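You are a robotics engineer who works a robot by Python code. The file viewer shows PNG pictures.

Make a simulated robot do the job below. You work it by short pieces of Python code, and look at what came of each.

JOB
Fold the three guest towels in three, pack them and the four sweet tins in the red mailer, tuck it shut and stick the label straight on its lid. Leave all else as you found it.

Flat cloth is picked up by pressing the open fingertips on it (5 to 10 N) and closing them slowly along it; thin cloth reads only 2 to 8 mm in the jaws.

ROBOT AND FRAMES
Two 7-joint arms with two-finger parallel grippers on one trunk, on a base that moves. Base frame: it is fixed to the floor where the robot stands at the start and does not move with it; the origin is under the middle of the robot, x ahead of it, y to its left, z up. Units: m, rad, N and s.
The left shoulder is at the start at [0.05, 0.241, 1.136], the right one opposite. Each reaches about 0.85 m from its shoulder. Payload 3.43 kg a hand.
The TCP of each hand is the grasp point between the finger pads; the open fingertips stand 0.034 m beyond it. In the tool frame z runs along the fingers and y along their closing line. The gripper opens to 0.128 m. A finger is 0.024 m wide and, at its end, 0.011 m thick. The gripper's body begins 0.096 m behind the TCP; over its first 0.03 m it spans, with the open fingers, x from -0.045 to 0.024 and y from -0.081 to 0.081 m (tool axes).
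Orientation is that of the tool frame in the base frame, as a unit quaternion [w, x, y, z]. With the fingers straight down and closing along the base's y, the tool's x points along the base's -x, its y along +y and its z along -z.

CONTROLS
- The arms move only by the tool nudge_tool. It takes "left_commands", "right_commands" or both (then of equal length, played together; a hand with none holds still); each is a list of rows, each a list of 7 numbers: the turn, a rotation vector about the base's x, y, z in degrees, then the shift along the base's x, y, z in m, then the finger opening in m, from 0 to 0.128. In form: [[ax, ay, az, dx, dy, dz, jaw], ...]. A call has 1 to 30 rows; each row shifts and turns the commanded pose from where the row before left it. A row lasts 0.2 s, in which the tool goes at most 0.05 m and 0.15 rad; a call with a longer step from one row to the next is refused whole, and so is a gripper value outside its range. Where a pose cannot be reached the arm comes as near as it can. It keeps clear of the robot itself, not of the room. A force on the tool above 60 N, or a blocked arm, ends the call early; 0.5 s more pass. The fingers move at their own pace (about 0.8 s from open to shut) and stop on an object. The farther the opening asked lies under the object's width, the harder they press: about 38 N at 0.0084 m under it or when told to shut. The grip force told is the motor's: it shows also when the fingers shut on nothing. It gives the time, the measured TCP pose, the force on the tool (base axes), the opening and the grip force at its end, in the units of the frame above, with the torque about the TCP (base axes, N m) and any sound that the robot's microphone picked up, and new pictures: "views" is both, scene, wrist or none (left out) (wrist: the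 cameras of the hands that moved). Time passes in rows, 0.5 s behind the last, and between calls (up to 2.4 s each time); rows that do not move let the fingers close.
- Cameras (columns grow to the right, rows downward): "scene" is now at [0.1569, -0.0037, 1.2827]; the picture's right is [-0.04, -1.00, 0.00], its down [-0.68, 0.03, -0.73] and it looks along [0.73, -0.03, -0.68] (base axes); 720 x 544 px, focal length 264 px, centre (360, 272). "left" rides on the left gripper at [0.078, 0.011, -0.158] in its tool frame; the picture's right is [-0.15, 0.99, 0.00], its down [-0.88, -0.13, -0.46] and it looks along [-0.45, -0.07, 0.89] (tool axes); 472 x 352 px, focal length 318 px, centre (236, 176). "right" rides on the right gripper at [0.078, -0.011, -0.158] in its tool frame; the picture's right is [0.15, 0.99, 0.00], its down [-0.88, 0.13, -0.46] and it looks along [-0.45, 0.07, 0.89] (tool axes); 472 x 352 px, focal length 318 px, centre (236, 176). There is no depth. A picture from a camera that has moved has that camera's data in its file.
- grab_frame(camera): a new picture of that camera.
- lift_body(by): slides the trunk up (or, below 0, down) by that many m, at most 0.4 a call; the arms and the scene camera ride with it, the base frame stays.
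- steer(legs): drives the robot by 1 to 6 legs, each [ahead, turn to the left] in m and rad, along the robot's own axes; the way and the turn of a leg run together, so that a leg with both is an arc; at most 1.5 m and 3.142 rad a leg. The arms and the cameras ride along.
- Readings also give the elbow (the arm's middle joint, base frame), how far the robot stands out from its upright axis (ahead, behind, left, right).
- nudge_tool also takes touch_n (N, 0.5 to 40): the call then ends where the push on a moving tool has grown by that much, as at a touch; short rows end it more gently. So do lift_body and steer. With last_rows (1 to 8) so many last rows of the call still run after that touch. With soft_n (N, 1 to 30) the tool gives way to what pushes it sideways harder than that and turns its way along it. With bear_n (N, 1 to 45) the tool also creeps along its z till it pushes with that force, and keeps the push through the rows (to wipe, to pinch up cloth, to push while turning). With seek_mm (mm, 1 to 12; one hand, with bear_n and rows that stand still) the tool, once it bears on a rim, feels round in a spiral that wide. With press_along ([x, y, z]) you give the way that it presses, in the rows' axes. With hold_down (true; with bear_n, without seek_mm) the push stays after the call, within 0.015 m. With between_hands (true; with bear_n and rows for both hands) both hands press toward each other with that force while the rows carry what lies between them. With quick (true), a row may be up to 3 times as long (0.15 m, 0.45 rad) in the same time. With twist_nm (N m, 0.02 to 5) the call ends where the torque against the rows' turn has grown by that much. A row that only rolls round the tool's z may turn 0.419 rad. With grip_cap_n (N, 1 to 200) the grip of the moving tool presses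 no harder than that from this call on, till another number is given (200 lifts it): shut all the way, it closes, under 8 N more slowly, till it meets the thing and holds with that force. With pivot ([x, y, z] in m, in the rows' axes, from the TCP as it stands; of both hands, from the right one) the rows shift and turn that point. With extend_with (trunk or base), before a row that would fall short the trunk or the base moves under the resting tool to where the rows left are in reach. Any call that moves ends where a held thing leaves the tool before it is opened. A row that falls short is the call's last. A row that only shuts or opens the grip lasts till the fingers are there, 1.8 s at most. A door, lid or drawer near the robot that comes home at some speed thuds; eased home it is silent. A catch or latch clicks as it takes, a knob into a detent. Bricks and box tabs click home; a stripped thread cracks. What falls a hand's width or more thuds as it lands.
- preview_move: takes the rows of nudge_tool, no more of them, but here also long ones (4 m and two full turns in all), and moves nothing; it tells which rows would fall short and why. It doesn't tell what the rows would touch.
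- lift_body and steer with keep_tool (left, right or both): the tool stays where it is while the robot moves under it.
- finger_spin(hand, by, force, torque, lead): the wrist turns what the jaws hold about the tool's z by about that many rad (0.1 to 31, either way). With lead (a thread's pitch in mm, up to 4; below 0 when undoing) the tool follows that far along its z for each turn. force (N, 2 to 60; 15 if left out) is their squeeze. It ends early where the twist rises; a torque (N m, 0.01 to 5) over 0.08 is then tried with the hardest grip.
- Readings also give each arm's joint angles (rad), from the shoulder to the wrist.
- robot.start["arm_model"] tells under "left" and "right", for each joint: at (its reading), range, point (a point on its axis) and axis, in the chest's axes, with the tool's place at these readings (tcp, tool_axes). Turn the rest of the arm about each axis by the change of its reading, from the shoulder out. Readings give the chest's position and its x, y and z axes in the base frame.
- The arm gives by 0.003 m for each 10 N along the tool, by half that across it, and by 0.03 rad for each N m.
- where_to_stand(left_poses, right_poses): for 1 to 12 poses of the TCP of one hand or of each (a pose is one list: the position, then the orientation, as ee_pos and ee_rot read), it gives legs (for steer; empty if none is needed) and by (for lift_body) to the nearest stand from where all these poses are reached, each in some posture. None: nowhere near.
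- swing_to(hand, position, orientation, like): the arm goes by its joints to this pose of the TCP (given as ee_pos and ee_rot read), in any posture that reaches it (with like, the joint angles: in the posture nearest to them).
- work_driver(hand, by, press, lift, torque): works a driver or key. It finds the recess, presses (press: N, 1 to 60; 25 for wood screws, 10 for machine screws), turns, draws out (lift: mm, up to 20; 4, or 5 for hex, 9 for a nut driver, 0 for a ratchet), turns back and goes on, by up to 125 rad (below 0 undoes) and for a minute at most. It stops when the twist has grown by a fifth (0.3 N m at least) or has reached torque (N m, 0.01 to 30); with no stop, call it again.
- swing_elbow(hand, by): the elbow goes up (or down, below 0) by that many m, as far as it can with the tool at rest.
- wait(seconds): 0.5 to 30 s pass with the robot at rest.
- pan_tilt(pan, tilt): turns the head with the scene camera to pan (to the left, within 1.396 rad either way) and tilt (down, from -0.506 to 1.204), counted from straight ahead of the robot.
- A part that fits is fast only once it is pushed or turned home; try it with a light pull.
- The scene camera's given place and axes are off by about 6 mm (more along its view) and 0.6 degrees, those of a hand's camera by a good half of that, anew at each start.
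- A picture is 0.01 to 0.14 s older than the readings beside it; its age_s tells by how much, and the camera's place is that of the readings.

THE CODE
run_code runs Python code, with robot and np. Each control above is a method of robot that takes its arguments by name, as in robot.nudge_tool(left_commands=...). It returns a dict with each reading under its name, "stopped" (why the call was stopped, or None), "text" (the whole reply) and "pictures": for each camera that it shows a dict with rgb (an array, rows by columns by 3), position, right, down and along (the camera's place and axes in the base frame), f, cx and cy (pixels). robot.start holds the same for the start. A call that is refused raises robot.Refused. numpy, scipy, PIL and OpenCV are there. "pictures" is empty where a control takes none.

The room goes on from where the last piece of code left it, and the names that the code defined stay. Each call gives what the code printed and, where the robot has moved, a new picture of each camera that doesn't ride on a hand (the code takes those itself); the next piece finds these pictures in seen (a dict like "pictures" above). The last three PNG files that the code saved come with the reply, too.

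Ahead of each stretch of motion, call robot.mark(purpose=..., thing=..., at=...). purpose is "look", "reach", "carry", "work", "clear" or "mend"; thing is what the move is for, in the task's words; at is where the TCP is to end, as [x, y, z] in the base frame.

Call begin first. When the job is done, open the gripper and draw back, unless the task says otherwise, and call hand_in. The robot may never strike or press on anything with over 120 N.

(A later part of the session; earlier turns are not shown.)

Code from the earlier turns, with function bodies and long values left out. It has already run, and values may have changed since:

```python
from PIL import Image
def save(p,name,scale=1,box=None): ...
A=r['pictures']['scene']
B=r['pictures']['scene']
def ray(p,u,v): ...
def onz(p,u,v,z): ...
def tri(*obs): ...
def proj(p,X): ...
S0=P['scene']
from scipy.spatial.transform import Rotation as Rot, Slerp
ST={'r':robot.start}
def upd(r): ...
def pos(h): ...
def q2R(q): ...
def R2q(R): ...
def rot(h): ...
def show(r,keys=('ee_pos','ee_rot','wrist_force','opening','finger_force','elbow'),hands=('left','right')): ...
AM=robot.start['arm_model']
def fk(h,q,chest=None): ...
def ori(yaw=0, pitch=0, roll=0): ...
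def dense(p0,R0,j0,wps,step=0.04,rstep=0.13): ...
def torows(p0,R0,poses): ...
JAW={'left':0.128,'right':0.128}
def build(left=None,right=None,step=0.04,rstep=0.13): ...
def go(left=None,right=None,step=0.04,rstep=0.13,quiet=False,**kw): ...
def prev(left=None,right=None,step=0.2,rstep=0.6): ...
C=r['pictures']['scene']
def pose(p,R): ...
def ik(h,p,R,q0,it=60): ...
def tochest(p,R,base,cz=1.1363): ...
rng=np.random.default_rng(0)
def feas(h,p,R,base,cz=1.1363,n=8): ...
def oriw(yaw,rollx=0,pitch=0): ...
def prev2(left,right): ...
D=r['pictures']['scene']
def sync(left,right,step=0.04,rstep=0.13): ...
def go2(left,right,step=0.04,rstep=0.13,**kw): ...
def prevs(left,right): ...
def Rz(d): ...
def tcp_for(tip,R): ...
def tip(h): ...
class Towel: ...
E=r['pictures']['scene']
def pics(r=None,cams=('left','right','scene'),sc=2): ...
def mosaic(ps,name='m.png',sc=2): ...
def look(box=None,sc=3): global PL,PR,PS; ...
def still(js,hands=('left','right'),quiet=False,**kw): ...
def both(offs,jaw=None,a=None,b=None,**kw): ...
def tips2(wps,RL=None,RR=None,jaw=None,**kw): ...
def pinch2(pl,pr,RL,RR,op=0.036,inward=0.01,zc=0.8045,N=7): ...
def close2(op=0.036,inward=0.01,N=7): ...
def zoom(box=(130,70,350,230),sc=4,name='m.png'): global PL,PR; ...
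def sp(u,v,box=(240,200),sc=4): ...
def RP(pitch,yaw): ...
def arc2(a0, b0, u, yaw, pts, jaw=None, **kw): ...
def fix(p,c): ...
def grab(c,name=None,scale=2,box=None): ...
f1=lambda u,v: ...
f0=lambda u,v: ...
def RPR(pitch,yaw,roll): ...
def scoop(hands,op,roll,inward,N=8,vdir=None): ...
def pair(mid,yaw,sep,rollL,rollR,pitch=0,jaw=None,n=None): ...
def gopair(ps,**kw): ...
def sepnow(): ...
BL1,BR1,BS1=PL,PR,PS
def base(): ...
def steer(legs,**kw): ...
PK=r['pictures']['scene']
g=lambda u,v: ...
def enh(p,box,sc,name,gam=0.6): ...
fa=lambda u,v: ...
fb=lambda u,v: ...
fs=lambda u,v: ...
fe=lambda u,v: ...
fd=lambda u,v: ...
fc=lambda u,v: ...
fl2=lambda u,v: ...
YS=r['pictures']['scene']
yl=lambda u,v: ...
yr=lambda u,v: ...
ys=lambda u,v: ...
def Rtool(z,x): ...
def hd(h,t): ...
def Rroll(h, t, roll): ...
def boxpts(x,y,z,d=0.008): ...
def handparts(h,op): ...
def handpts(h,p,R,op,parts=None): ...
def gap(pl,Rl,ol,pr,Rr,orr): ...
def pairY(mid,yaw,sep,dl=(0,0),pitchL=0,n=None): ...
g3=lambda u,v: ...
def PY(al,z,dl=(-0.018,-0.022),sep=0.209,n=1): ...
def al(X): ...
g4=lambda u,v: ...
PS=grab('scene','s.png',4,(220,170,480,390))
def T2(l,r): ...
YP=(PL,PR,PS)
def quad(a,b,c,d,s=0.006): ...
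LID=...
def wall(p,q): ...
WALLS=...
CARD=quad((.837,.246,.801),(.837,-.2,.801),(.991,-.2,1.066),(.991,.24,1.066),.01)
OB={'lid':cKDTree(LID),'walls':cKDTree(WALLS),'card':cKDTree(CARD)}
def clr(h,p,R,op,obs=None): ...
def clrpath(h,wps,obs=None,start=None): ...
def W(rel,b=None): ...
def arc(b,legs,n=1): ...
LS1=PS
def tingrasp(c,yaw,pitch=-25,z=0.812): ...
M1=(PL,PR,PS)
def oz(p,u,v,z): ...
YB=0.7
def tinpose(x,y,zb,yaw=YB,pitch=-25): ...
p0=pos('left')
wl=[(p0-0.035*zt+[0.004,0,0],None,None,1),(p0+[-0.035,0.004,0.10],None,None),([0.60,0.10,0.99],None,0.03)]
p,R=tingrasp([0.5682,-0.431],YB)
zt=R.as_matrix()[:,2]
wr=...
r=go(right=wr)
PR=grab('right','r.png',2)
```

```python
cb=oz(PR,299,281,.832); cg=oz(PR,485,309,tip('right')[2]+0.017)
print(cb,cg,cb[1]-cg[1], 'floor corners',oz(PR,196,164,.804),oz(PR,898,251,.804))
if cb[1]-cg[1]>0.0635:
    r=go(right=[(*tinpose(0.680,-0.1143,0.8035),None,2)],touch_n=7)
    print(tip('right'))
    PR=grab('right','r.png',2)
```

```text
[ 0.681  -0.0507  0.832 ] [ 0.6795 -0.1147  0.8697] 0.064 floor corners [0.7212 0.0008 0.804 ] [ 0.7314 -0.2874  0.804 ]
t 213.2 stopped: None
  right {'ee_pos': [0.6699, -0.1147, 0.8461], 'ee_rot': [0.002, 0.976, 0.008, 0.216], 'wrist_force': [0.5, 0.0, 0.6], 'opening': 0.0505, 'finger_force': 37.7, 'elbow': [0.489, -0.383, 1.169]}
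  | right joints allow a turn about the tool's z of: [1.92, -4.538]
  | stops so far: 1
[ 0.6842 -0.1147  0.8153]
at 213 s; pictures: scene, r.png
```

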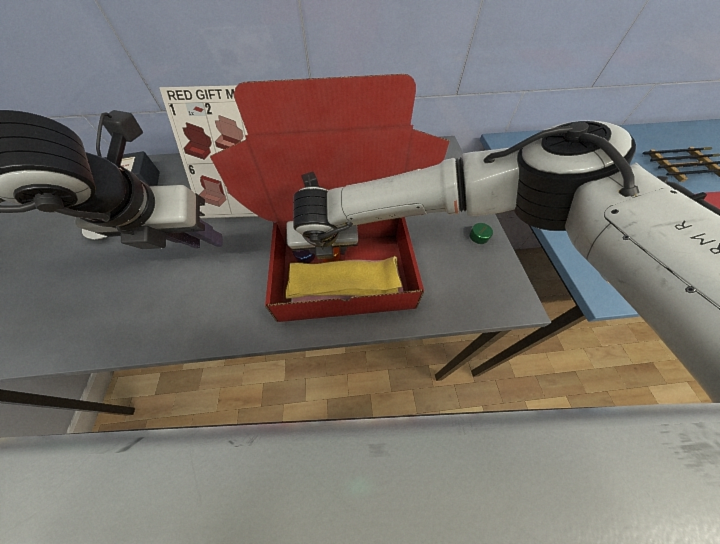

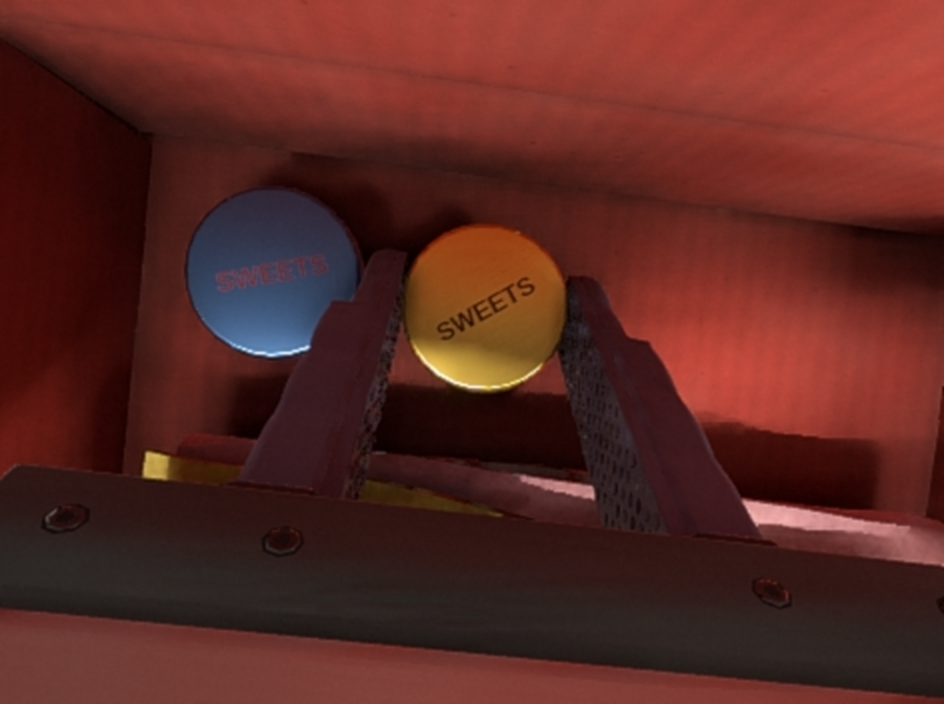

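```python
import cv2
def occl_mask(p,pts):
    m=np.zeros(p['rgb'].shape[:2],np.uint8)
    d=pts-np.array(p['position']); z=d@p['along']; ok=z>0.02
    u=p['cx']+p['f']*(d@p['right'])[ok]/z[ok]; v=p['cy']+p['f']*(d@p['down'])[ok]/z[ok]
    for a,b_ in zip(u,v):
        if abs(a)<2000 and abs(b_)<2000: cv2.circle(m,(int(a),int(b_)),3,1,-1)
    return m
xs=np.arange(0.43,1.16,0.005); ys=np.arange(0.9,-0.62,-0.005)
G=np.array([[x,y,0.82] for x in xs[::-1] for y in ys])
PSn=grab('scene')
tiles=[]
seenm=np.zeros(len(G),int)
for p in [S0,A,B,C,D,E,BS1,PK,YS,YP[2],LS1,M1[2],PSn]:
    m=occl_mask(p,np.vstack([LID,CARD,WALLS]))
    d=G-np.array(p['position']); z=d@p['along']
    u=(p['cx']+p['f']*(d@p['right'])/z); v=(p['cy']+p['f']*(d@p['down'])/z)
    ok=(z>0)&(u>=0)&(u<719)&(v>=0)&(v<543)
    ui=np.clip(u,0,719).astype(int); vi=np.clip(v,0,543).astype(int)
    vis=ok&(m[vi,ui]==0); seenm+=vis
    tiles.append((p['rgb'][vi,ui]*vis[:,None]).reshape(len(xs),len(ys),3))
tiles.append(np.repeat(np.clip(seenm*60,0,255).reshape(len(xs),len(ys),1),3,2).astype(np.uint8))
while len(tiles)%3: tiles.append(np.zeros_like(tiles[0]))
M=np.vstack([np.hstack(tiles[i:i+3]) for i in range(0,len(tiles),3)]).astype(np.uint8)
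Image.fromarray(M).resize((M.shape[1]*2,M.shape[0]*2),Image.LANCZOS).save('m.png')
```

```text
at 213 s; pictures: m.png
```

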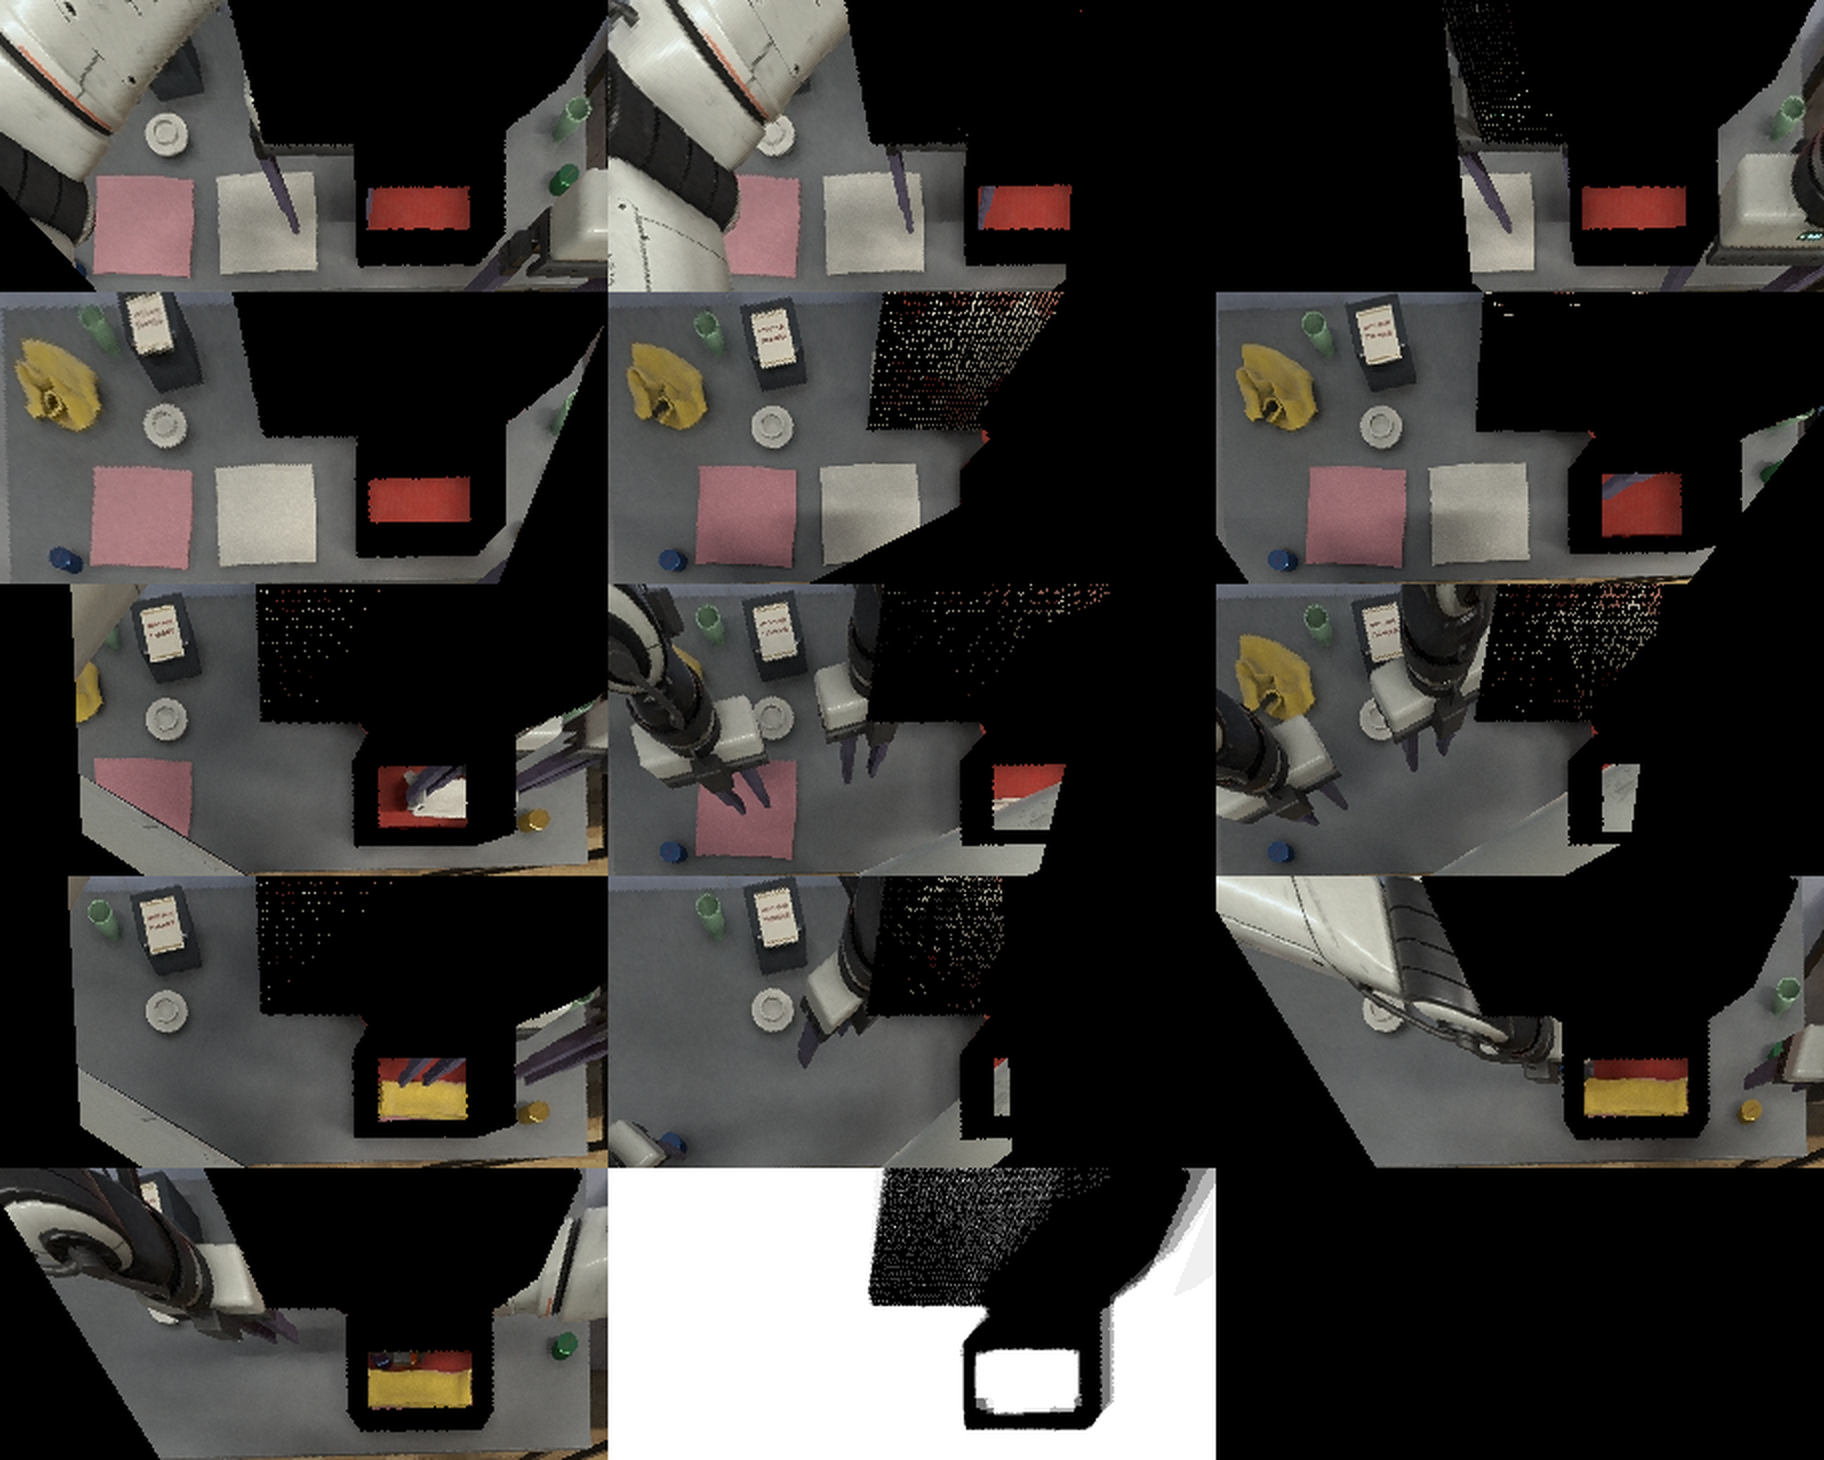

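```python
robot.mark(purpose='clear',thing='gold sweet tin',at=[0.635,-0.12,0.945])
p0=pos('right'); R=rot('right'); zt=R.as_matrix()[:,2]
w1=[(p0-0.035*zt+[0.004,0,0],None,None,1),(p0+[-0.035,-0.015,0.10],None,None)]
w2=[([0.63,-0.30,0.97],RP(-32,8),0.07),([0.665,-0.44,0.975],RP(-42,20),0.075),([0.70,-0.485,0.96],RP(-48,25),0.075)]
print(clrpath('right',[(w[0],w[1],w[2] or 0.057) for w in w1+w2]))
prev(right=w1+w2)
still([0.057,0.057],hands=('right',))
go(right=w1,quiet=True)
robot.mark(purpose='reach',thing='green sweet tin',at=[0.70,-0.507,0.843])
go(right=w2)
PR=grab('right','r.png',2)
```

```text
{'lid': (0.037, 'cam'), 'walls': (0.035, 'f+'), 'card': (0.151, 'f+')}
every row is in reach
t 214.0 stopped: None
  right {'ee_pos': [0.6699, -0.115, 0.846], 'wrist_force': [0.6, -0.8, 0.1], 'opening': 0.0564, 'finger_force': 0.0}
  | right joints allow a turn about the tool's z of: [1.92, -4.538]
  | stops so far: 1
t 217.7 stopped: None
  right {'ee_pos': [0.7003, -0.4853, 0.959], 'ee_rot': [-0.088, 0.892, 0.198, 0.397], 'wrist_force': [0.0, -2.1, -1.8], 'opening': 0.0745, 'finger_force': 0.1, 'elbow': [0.291, -0.684, 1.229]}
  | right joints allow a turn about the tool's z of: [2.793, -3.491]
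  | stops so far: 1
at 218 s; pictures: scene, r.png
```

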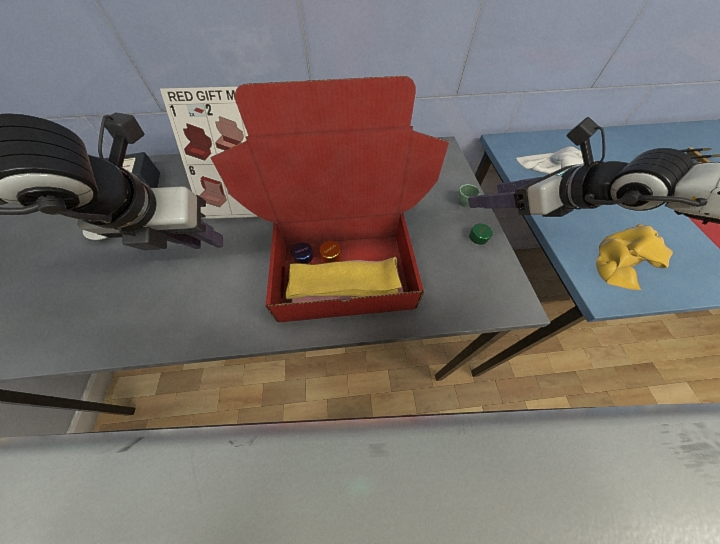

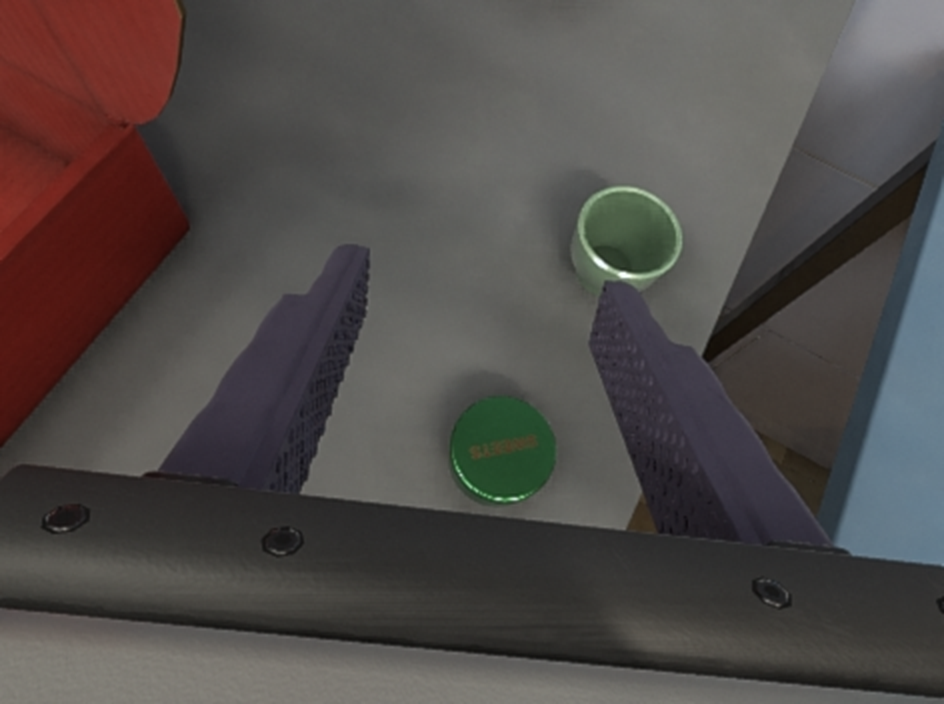

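```python
G1=PR
im=PR['rgb'][:60,180:380].astype(float); im=np.clip((im-50)*3,0,255).astype(np.uint8)
Image.fromarray(im).resize((1200,360),Image.LANCZOS).save('m.png')
for u,v in [(555,0),(190,0),(850,0),(190,120)]: print((u,v),oz(PR,u,v,.801))
print('green tin',oz(PR,503,448,.829),'cup',oz(PR,629,233,.855))
```

```text
(555, 0) [ 1.0139 -0.3824  0.801 ]
(190, 0) [ 0.8646 -0.1902  0.801 ]
(850, 0) [ 1.1547 -0.5638  0.801 ]
(190, 120) [ 0.7905 -0.2507  0.801 ]
green tin [ 0.7112 -0.508   0.829 ] cup [ 0.8332 -0.5076  0.855 ]
at 218 s; pictures: m.png
```

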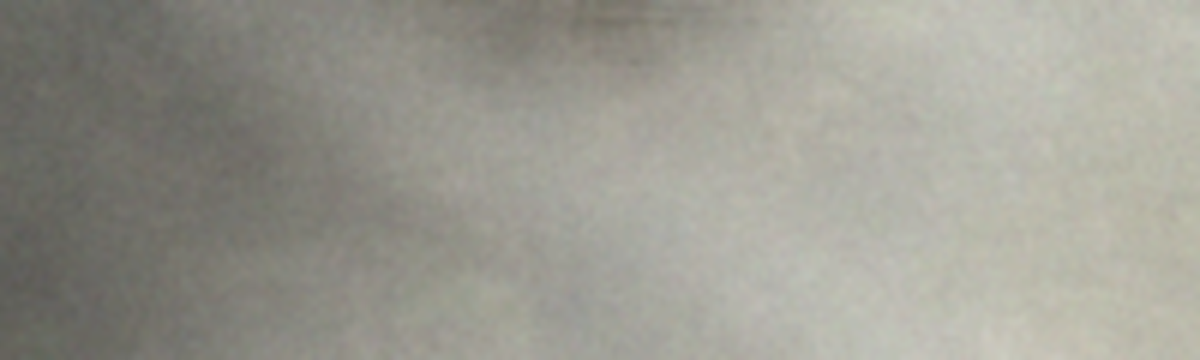

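```python
robot.mark(purpose='look',thing='fourth sweet tin',at=[0.712,-0.49,0.95])
go(right=[([0.712,-0.49,0.95],RP(-62,27),None)])
PR=grab('right','r.png',2); G2=PR
```

```text
t 218.6 stopped: None
  right {'ee_pos': [0.712, -0.4894, 0.95], 'ee_rot': [-0.119, 0.834, 0.2, 0.501], 'wrist_force': [-1.2, -1.6, -2.0], 'opening': 0.0745, 'finger_force': 0.0, 'elbow': [0.28, -0.687, 1.199]}
  | right joints allow a turn about the tool's z of: [3.142, -4.189]
  | stops so far: 1
at 219 s; pictures: scene, r.png
```

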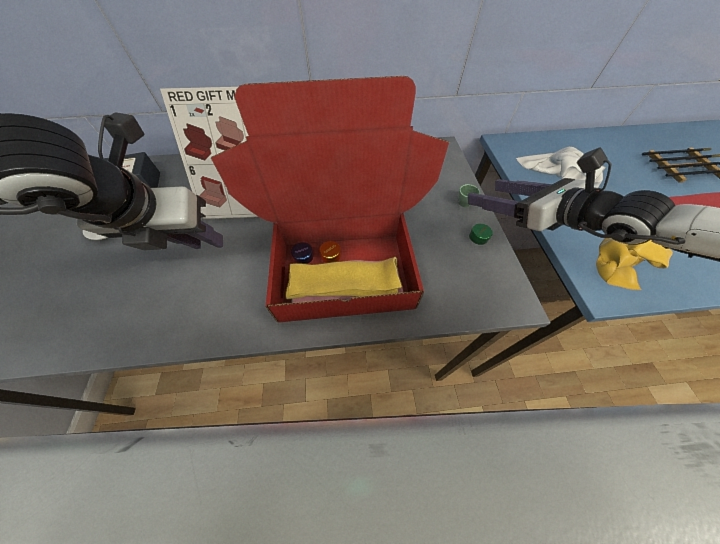

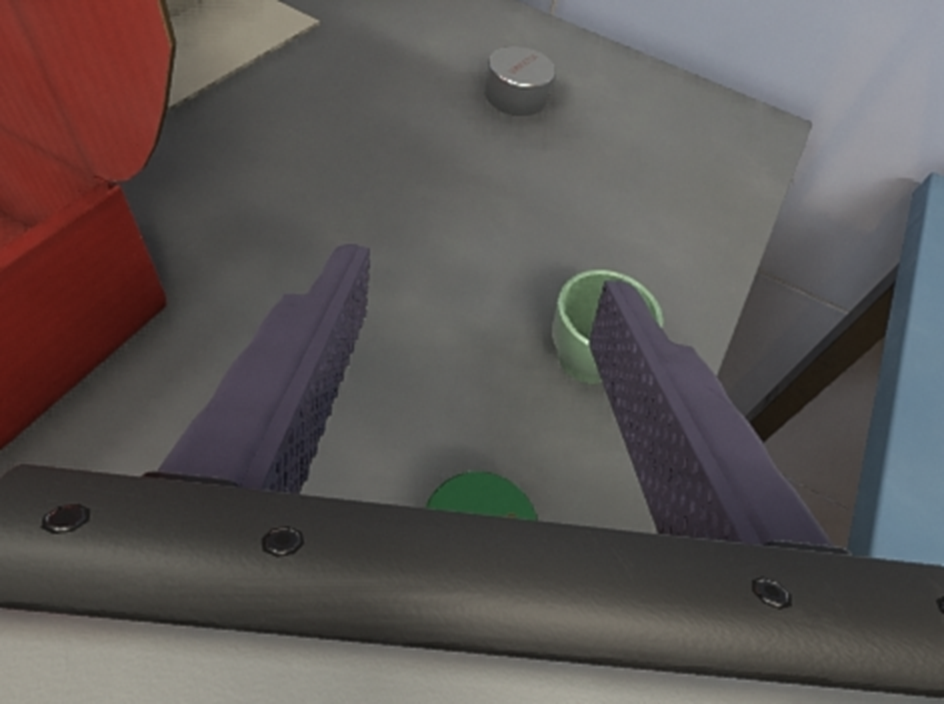

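```python
cs=oz(PR,521,66,.829); print(cs,oz(PR,488,64,.829),oz(PR,555,69,.829),'bottom front',oz(PR,518,115,.801))
print('card foot',oz(PR,319,21,.803),oz(PR,170,106,.803),'wall',oz(PR,560,20,.801),oz(PR,810,122,.801))
def armpts(h,q,base,cz):
    t,Rt,pts,ax=fk(h,q); Zr=Rot.from_euler('z',base[2]); return Zr.apply(pts)+[base[0],base[1],cz]
def armclr(h,q,base,cz,tree):
    P_=armpts(h,q,base,cz); s=np.linspace(0,1,20)[:,None]
    return round(float(tree.query(np.vstack([P_[1]+s*(P_[3]-P_[1]),P_[3]+s*(P_[5]-P_[3])]))[0].min()),3)
def track(h,wps,base,cz=1.216,q=None,start=None,verbose=True):
    q=np.array(q if q is not None else ST['r'][h+'_joint angles']); p0,R0,j0=start or (pos(h),rot(h),JAW[h]); worst=1; emax=0
    for p,R,j in dense(p0,R0,j0,wps,0.02,0.08):
        pc,Rc=tochest(p,R,base,cz); q,e,pts=ik(h,pc,Rc,q); worst=min(worst,armclr(h,q,base,cz,OB['lid'])); emax=max(emax,e)
    if verbose: print('arm axis to lid',worst,'err',round(emax,4),'q',q.round(2),'elbow',armpts(h,q,base,cz)[3].round(3))
    return q
for legs in ([[0.09,0.53]],[[0.095,0.62]],[[0.10,0.45]]):
    q=np.array(ST['r']['right_joint angles'])
    for bb in arc(ST['base'],legs,10):
        pc,Rc=tochest(pos('right'),rot('right'),bb,1.216); q,e,_=ik('right',pc,Rc,q)
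    print(legs,np.round(bb,3),q.round(2),armpts('right',q,bb,1.216)[3].round(3))
    for pit,yaw in ((-30,25),(-35,25),(-35,15)):
        p,R=tingrasp(cs,yaw,pit); zt=R.as_matrix()[:,2]
        w=[([0.86,-0.45,0.955],RP(-48,25),None),(p-0.05*zt+[0,0,0.01],R,None),(p,R,None)]
        print(' ',pit,yaw,end=' '); track('right',w,bb,q=q)
print(clrpath('right',[(a,b_,0.075) for a,b_,c in w]))
```

```text
[ 1.0333 -0.3541  0.829 ] [ 1.018 -0.334  0.829] [ 1.0482 -0.3758  0.829 ] bottom front [ 1.0171 -0.3663  0.801 ]
card foot [ 1.0136 -0.1781  0.803 ] [ 0.8576 -0.1745  0.803 ] wall [ 1.1691 -0.3277  0.801 ] [ 1.1789 -0.5642  0.801 ]
[[0.09, 0.53]] [ 0.228 -0.128  0.501] [ 1.2   2.36 -2.1   2.1  -2.35 -0.37  0.45] [ 0.324 -0.612  1.281]
  -30 25 arm axis to lid 0.113 err 0.1329 q [-1.12  2.39 -0.01  1.02 -2.67 -0.38  2.02] elbow [ 0.676 -0.4    1.296]
  -35 25 arm axis to lid 0.123 err 0.1238 q [-1.12  2.35 -0.01  1.09 -2.33 -0.31  1.65] elbow [ 0.673 -0.411  1.292]
  -35 15 arm axis to lid 0.103 err 0.1178 q [-1.12  2.24  0.23  1.17 -0.55  0.11 -0.18] elbow [ 0.666 -0.437  1.284]
[[0.095, 0.62]] [ 0.231 -0.123  0.591] [ 1.3   2.54 -2.17  2.06 -2.68 -0.4   0.72] [ 0.314 -0.586  1.27 ]
  -30 25 arm axis to lid 0.113 err 0.0784 q [-1.12  2.25 -0.07  1.08 -2.66 -0.35  1.95] elbow [ 0.694 -0.395  1.282]
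  -35 25 arm axis to lid 0.115 err 0.0669 q [-1.12  2.18 -0.02  1.15 -2.42 -0.27  1.63] elbow [ 0.688 -0.413  1.274]
  -35 15 arm axis to lid 0.103 err 0.0498 q [-1.12  2.25 -0.08  1.23 -2.08 -0.13  1.51] elbow [ 0.694 -0.394  1.282]
[[0.1, 0.45]] [ 0.239 -0.129  0.421] [ 1.28  2.31 -2.09  2.13 -2.46 -0.28  0.53] [ 0.308 -0.627  1.263]
  -30 25 arm axis to lid 0.126 err 0.1504 q [-1.12  2.5   0.    1.02 -2.65 -0.37  2.04] elbow [ 0.671 -0.405  1.305]
  -35 25 arm axis to lid 0.123 err 0.1423 q [-1.12  2.47 -0.    1.1  -2.27 -0.3   1.64] elbow [ 0.669 -0.413  1.303]
  -35 15 arm axis to lid 0.103 err 0.1377 q [-1.12  2.36  0.23  1.17 -0.52  0.1  -0.16] elbow [ 0.662 -0.439  1.296]
{'lid': (0.041, 'body'), 'walls': (0.132, 'f-'), 'card': (0.105, 'body')}
at 219 s; pictures: none, as the robot has not moved
```

```python
def sols(h,p,R,base,cz=1.216,n=25):
    pc,Rc=tochest(p,R,base,cz); rg=np.array(AM[h]['range']); out=[]
    qn=np.array(ST['r'][h+'_joint angles'])
    for i in range(n):
        q,e,pts=ik(h,pc,Rc,qn+rng.normal(0,0.4,7))
        if e<1e-3: out.append((round(float(np.min(np.minimum(q-rg[:,0],rg[:,1]-q)[[0,1,2,4,5,6]])),2),armclr(h,q,base,cz,OB['lid']),q.round(2),armpts(h,q,base,cz)[3].round(2)))
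    return sorted(out,key=lambda t:-t[0])
print(ST['r']['right_joint angles'])
for legs in ([[0.09,0.53]],[[0.10,0.40]],[[0.10,0.30]]):
    bb=arc(ST['base'],legs)[-1]; print(legs,np.round(bb,3))
    for pit,yaw in ((-30,20),(-35,20)):
        p,R=tingrasp(cs,yaw,pit); s=sols('right',p,R,bb)
        print(' ',pit,yaw,len(s))
        for t in s[:3]: print('    ',t)
p,R=tingrasp(cs,20,-32)
print(robot.where_to_stand(right_poses=[pose(p,R)])['text'])
```

```text
[1.452, 1.278, -1.943, 1.744, -2.009, 0.017, 0.312]
[[0.09, 0.53]] [ 0.228 -0.128  0.501]
  -30 20 20
     (1.2, 0.088, array([ 1.07,  1.1 , -1.37,  0.99, -1.64,  0.72,  0.03]), array([ 0.64, -0.48,  1.14]))
     (1.16, 0.086, array([ 0.99,  1.1 , -1.24,  0.99, -1.7 ,  0.75,  0.03]), array([ 0.64, -0.48,  1.13]))
     (0.91, 0.092, array([ 1.23,  1.11, -1.65,  0.99, -1.5 ,  0.64,  0.03]), array([ 0.65, -0.48,  1.16]))
  -35 20 23
     (1.15, 0.089, array([ 1.04,  1.16, -1.41,  1.08, -1.67,  0.57,  0.11]), array([ 0.63, -0.5 ,  1.15]))
     (1.1, 0.087, array([ 0.88,  1.14, -1.15,  1.08, -1.77,  0.64,  0.09]), array([ 0.62, -0.5 ,  1.13]))
     (1.03, 0.09, array([ 1.12,  1.16, -1.53,  1.08, -1.62,  0.54,  0.11]), array([ 0.63, -0.5 ,  1.15]))
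[[0.1, 0.4]] [ 0.239 -0.132  0.371]
  -30 20 18
     (1.16, 0.085, array([ 1.14,  0.9 , -1.38,  0.9 , -1.7 ,  0.77,  0.03]), array([ 0.63, -0.48,  1.13]))
     (1.14, 0.085, array([ 1.12,  0.9 , -1.34,  0.9 , -1.73,  0.78,  0.02]), array([ 0.63, -0.48,  1.13]))
     (1.11, 0.084, array([ 1.09,  0.89, -1.29,  0.9 , -1.76,  0.79,  0.02]), array([ 0.63, -0.48,  1.12]))
  -35 20 19
     (0.98, 0.09, array([ 1.2 ,  0.97, -1.59,  1.01, -1.65,  0.58,  0.12]), array([ 0.63, -0.5 ,  1.15]))
     (0.95, 0.09, array([ 1.21,  0.97, -1.61,  1.01, -1.64,  0.57,  0.12]), array([ 0.63, -0.5 ,  1.15]))
     (0.71, 0.092, array([ 1.34,  0.95, -1.85,  1.01, -1.5 ,  0.49,  0.12]), array([ 0.64, -0.5 ,  1.17]))
[[0.1, 0.3]] [ 0.24  -0.136  0.271]
  -30 20 24
     (1.09, 0.076, array([ 1.19,  0.69, -1.39,  0.73, -1.69,  0.79, -0.06]), array([ 0.63, -0.47,  1.13]))
     (1.08, 0.075, array([ 1.16,  0.68, -1.3 ,  0.73, -1.75,  0.81, -0.06]), array([ 0.63, -0.47,  1.12]))
     (1.04, 0.079, array([ 1.24,  0.69, -1.52,  0.73, -1.59,  0.75, -0.05]), array([ 0.63, -0.47,  1.14]))
  -35 20 22
     (1.14, 0.082, array([ 1.16,  0.77, -1.43,  0.86, -1.72,  0.66,  0.03]), array([ 0.62, -0.49,  1.12]))
     (1.14, 0.082, array([ 1.16,  0.77, -1.42,  0.86, -1.73,  0.66,  0.03]), array([ 0.62, -0.49,  1.12]))
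     (0.98, 0.084, array([ 1.23,  0.77, -1.59,  0.86, -1.62,  0.61,  0.04]), array([ 0.62, -0.49,  1.14]))
legs: [[0.15, 0.0], [0.0, 0.262]]
by: -0.1
at 219 s; pictures: scene
```

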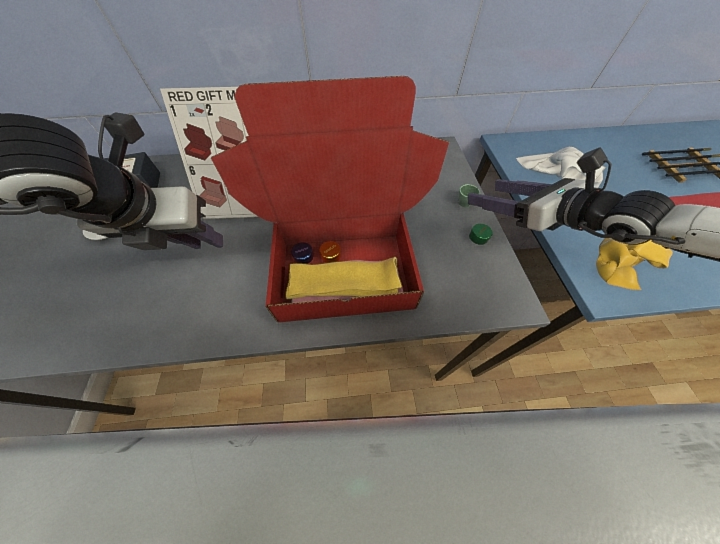

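```python
p,R=tingrasp(cs,22,-32)
robot.mark(purpose='reach',thing='silver sweet tin',at=[float(x) for x in p.round(3)])
w=[([0.86,-0.455,0.965],RP(-48,23),None)]
print(clrpath('right',[(a,b_,0.075) for a,b_,c in w]))
go(right=w)
steer([[0.09,0.5]],keep_tool='right')
look((0,0,720,544),2)
```

```text
{'lid': (0.054, 'body'), 'walls': (0.135, 'f-'), 'card': (0.203, 'f-')}
t 221.0 stopped: None
  right {'ee_pos': [0.8592, -0.4552, 0.9655], 'ee_rot': [-0.083, 0.896, 0.181, 0.397], 'wrist_force': [-1.0, -1.2, -2.0], 'opening': 0.0745, 'finger_force': 0.1, 'elbow': [0.408, -0.597, 1.153]}
  | right joints allow a turn about the tool's z of: [3.142, -2.793]
  | stops so far: 1
t 226.1 stopped: None
  left {'ee_pos': [0.5126, 0.3073, 0.9897], 'ee_rot': [-0.055, 0.945, 0.246, 0.208], 'wrist_force': [-2.4, 0.8, 0.2], 'opening': 0.0296, 'finger_force': 0.2, 'elbow': [0.178, 0.41, 1.281]}
  right {'ee_pos': [0.8577, -0.4586, 0.9652], 'ee_rot': [-0.081, 0.895, 0.18, 0.399], 'wrist_force': [1.1, 0.5, -0.7], 'opening': 0.0745, 'finger_force': 0.1, 'elbow': [0.446, -0.624, 1.259]}
  | stops so far: 1
[0.2217, -0.1298, 0.465]
at 226 s; pictures: scene, l.png, r.png, s.png
```

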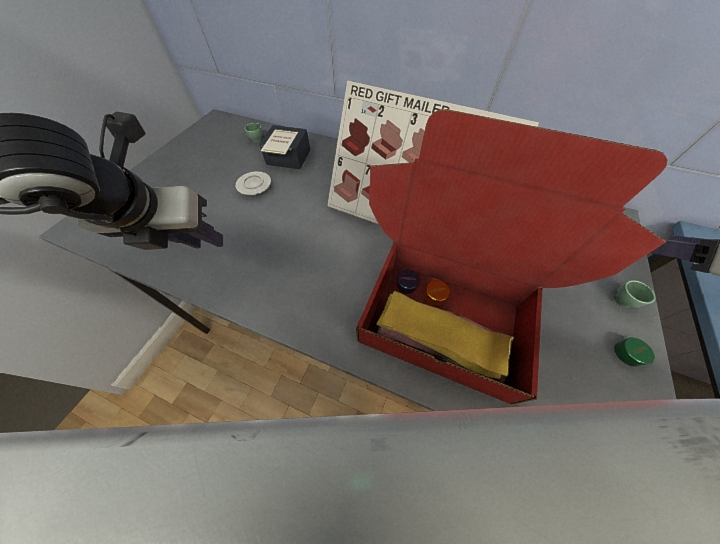

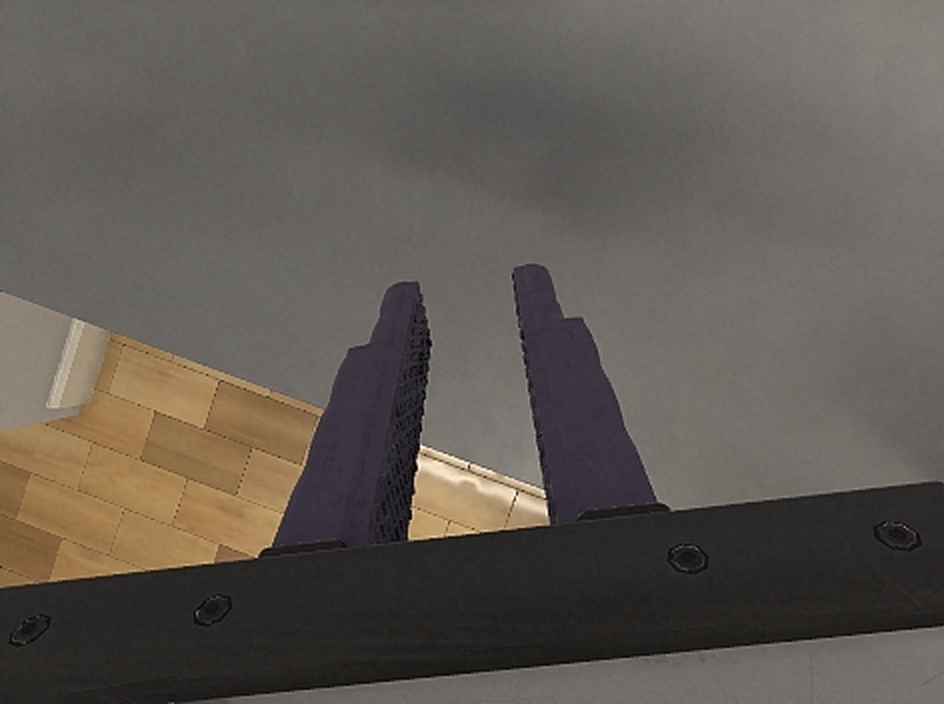

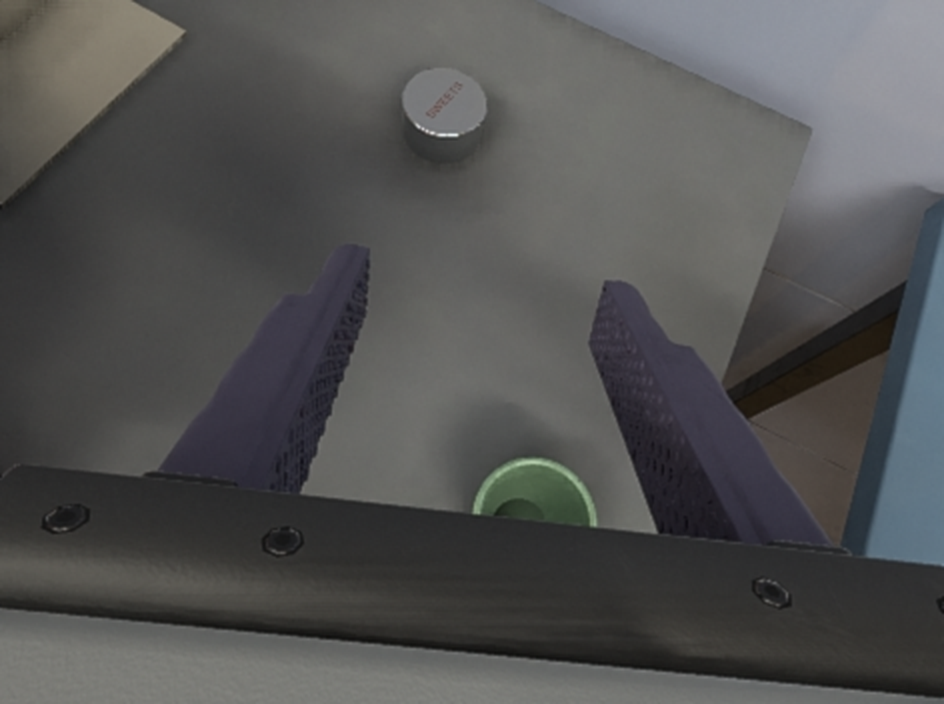

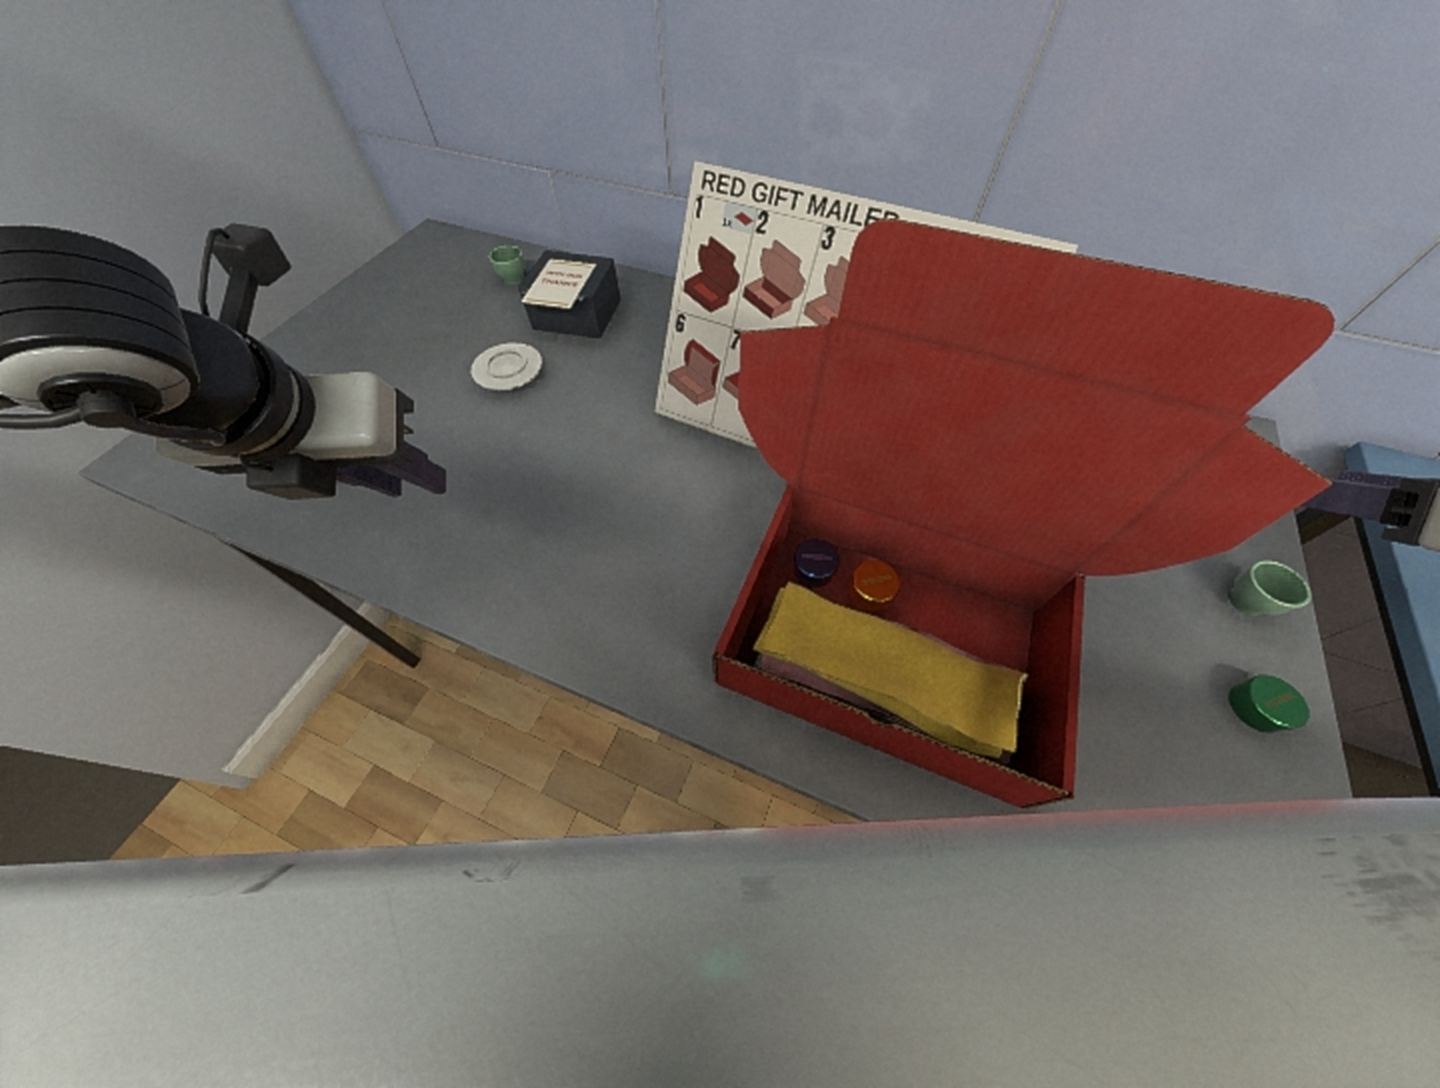

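```python
M2=PS
cs=oz(PR,444,102,.829); print(cs,tri((G2,521/2,66/2),(PR,444/2,102/2)))
p,R=tingrasp(cs,22,-32); zt=R.as_matrix()[:,2]
w=[(p-0.055*zt+[0,0,0.005],R,0.075),(p-0.015*zt,R,0.075,1),(p,R,0.075,1)]
print(clrpath('right',w)); prev(right=w)
for t in sols('right',p,R,ST['base'])[:3]: print(t)
```

```text
[ 1.0358 -0.3551  0.829 ] (array([ 1.038 , -0.3531,  0.8261]), [0.0008, 0.0008])
{'lid': (0.049, 'body'), 'walls': (0.161, 'body'), 'card': (0.115, 'body')}
every row is in reach
(1.23, 0.085, array([ 1.07,  1.02, -1.34,  0.9 , -1.6 ,  0.7 , -0.09]), array([ 0.63, -0.48,  1.13]))
(1.22, 0.084, array([ 1.03,  1.02, -1.26,  0.9 , -1.64,  0.72, -0.09]), array([ 0.63, -0.48,  1.13]))
(1.19, 0.084, array([ 1.01,  1.01, -1.21,  0.9 , -1.67,  0.74, -0.09]), array([ 0.63, -0.48,  1.13]))
at 226 s; pictures: scene
```

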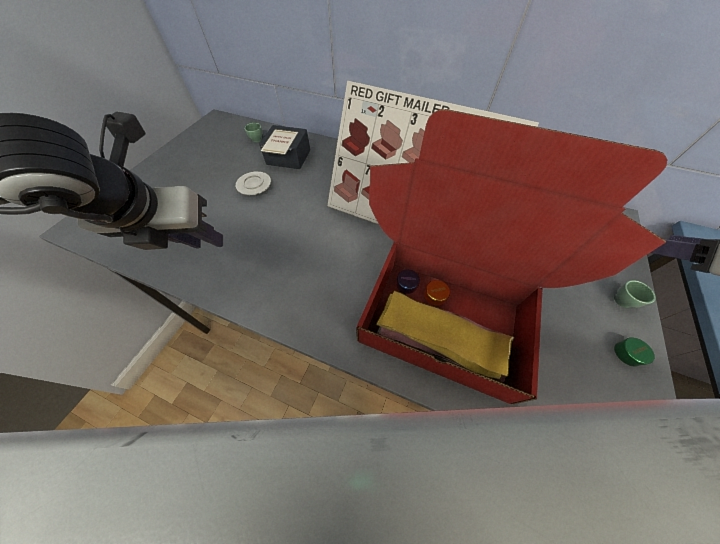

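```python
r=go(right=w,step=0.035)
print('arm axis to lid',armclr('right',np.array(r['right_joint angles']),ST['base'],r['chest position'][2],OB['lid']))
PR=grab('right','r.png',2)
```

```text
t 228.1 stopped: None
  right {'ee_pos': [1.0227, -0.3594, 0.8415], 'ee_rot': [-0.054, 0.944, 0.184, 0.27], 'wrist_force': [-1.5, 0.2, -1.8], 'opening': 0.0745, 'finger_force': 0.0, 'elbow': [0.633, -0.485, 1.138]}
  | right joints allow a turn about the tool's z of: [2.967, -2.967]
  | stops so far: 1
arm axis to lid 0.087
at 228 s; pictures: scene, r.png
```

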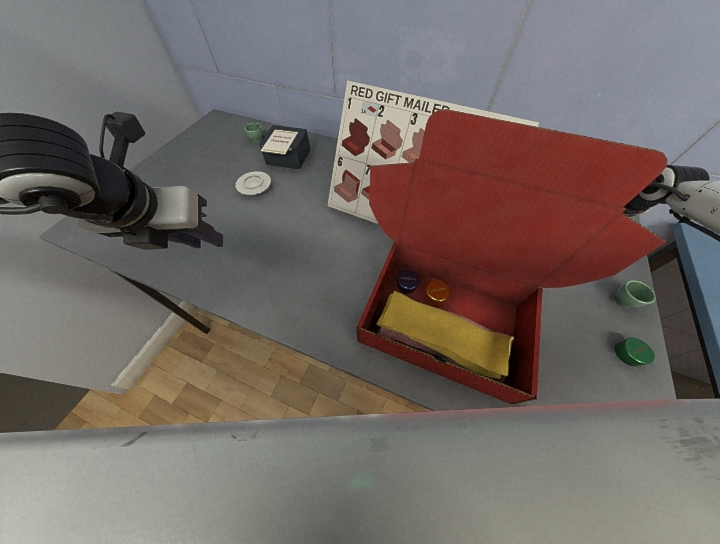

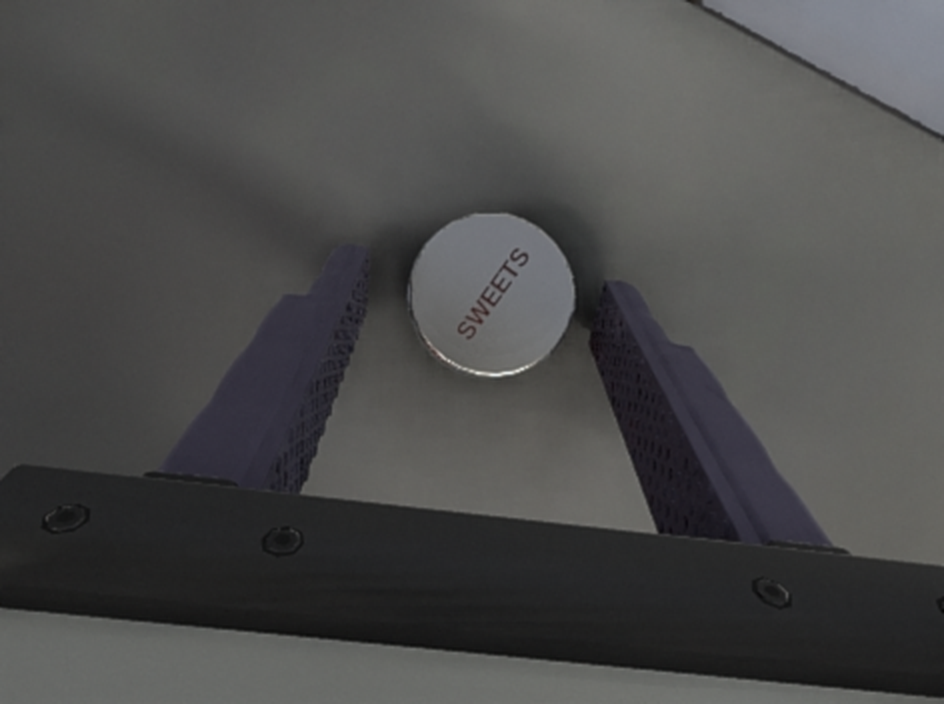

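```python
r=still([0.056,0.043,0.043],hands=('right',))
assert 0.044<r['right_opening']<0.053
robot.mark(purpose='carry',thing='silver sweet tin',at=[0.668,-0.175,0.845])
TP=lambda x,y,z,yaw=YB,n=None: (*tinpose(x,y,z,yaw,-32),None,n)
w1=[TP(1.02,-0.366,0.835,22),TP(0.94,-0.42,0.905,20),TP(0.83,-0.475,0.925,15)]
print(clrpath('right',[(w[0],w[1],0.0505) for w in w1]))
r=go(right=w1); assert r['stopped'] is None
steer([[-0.088,-0.465]],keep_tool='right')
w2=[TP(0.70,-0.47,0.925,8),TP(0.635,-0.39,0.925,3),TP(0.635,-0.28,0.922),TP(0.668,-0.195,0.905),TP(0.681,-0.181,0.872),TP(0.682,-0.1805,0.842,n=1)]
print(clrpath('right',[(w[0],w[1],0.0505) for w in w2])); prev(right=w2)
```

```text
t 229.5 stopped: None
  right {'ee_pos': [1.0228, -0.3604, 0.8407], 'wrist_force': [-1.1, -0.4, -0.8], 'opening': 0.0503, 'finger_force': 30.0}
  | right joints allow a turn about the tool's z of: [2.967, -2.967]
  | stops so far: 1
{'lid': (0.049, 'body'), 'walls': (0.168, 'f-'), 'card': (0.117, 'body')}
t 231.6 stopped: None
  right {'ee_pos': [0.8165, -0.4785, 0.9644], 'ee_rot': [-0.037, 0.953, 0.126, 0.272], 'wrist_force': [0.3, 0.0, -1.5], 'opening': 0.0503, 'finger_force': 30.3, 'elbow': [0.435, -0.626, 1.261]}
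  | right joints allow a turn about the tool's z of: [2.618, -3.316]
  | stops so far: 1
t 236.4 stopped: None
  left {'ee_pos': [0.5975, 0.1039, 0.9899], 'ee_rot': [-0.006, 0.976, 0.011, 0.216], 'wrist_force': [-0.1, 0.9, -0.6], 'opening': 0.0296, 'finger_force': 0.0, 'elbow': [0.35, 0.351, 1.28]}
  right {'ee_pos': [0.8093, -0.4902, 0.9652], 'ee_rot': [-0.034, 0.954, 0.116, 0.276], 'wrist_force': [0.5, -1.2, -1.5], 'opening': 0.0503, 'finger_force': 30.4, 'elbow': [0.4, -0.612, 1.164]}
  | stops so far: 1
[0.1419, -0.1515, -0.017]
{'lid': (0.032, 'f-'), 'walls': (0.029, 'f+'), 'card': (0.152, 'f+')}
every row is in reach
at 236 s; pictures: scene
```

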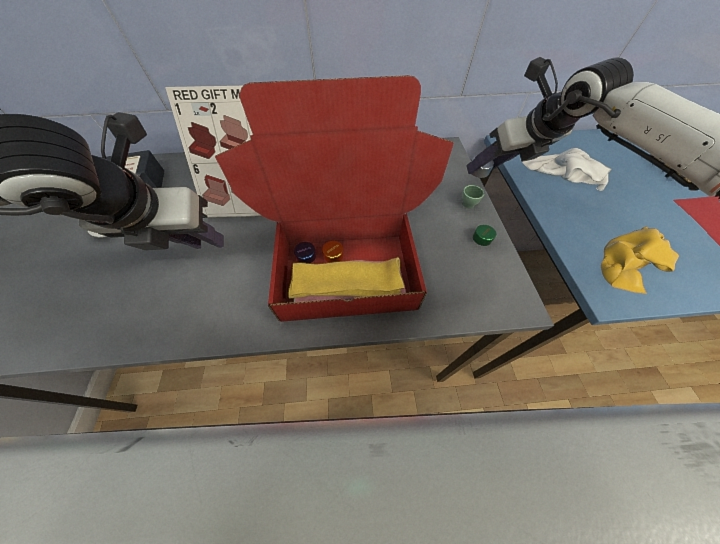

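```python
r=go(right=w2)
PR=grab('right','r.png',2); print(tip('right'))
```

```text
t 239.9 stopped: None
  right {'ee_pos': [0.6675, -0.1807, 0.8813], 'ee_rot': [-0.003, 0.961, 0.006, 0.277], 'wrist_force': [0.2, 1.2, -1.0], 'opening': 0.0503, 'finger_force': 29.9, 'elbow': [0.46, -0.472, 1.094]}
  | right joints allow a turn about the tool's z of: [1.92, -5.061]
  | stops so far: 1
[ 0.6856 -0.1804  0.8525]
at 240 s; pictures: scene, r.png
```

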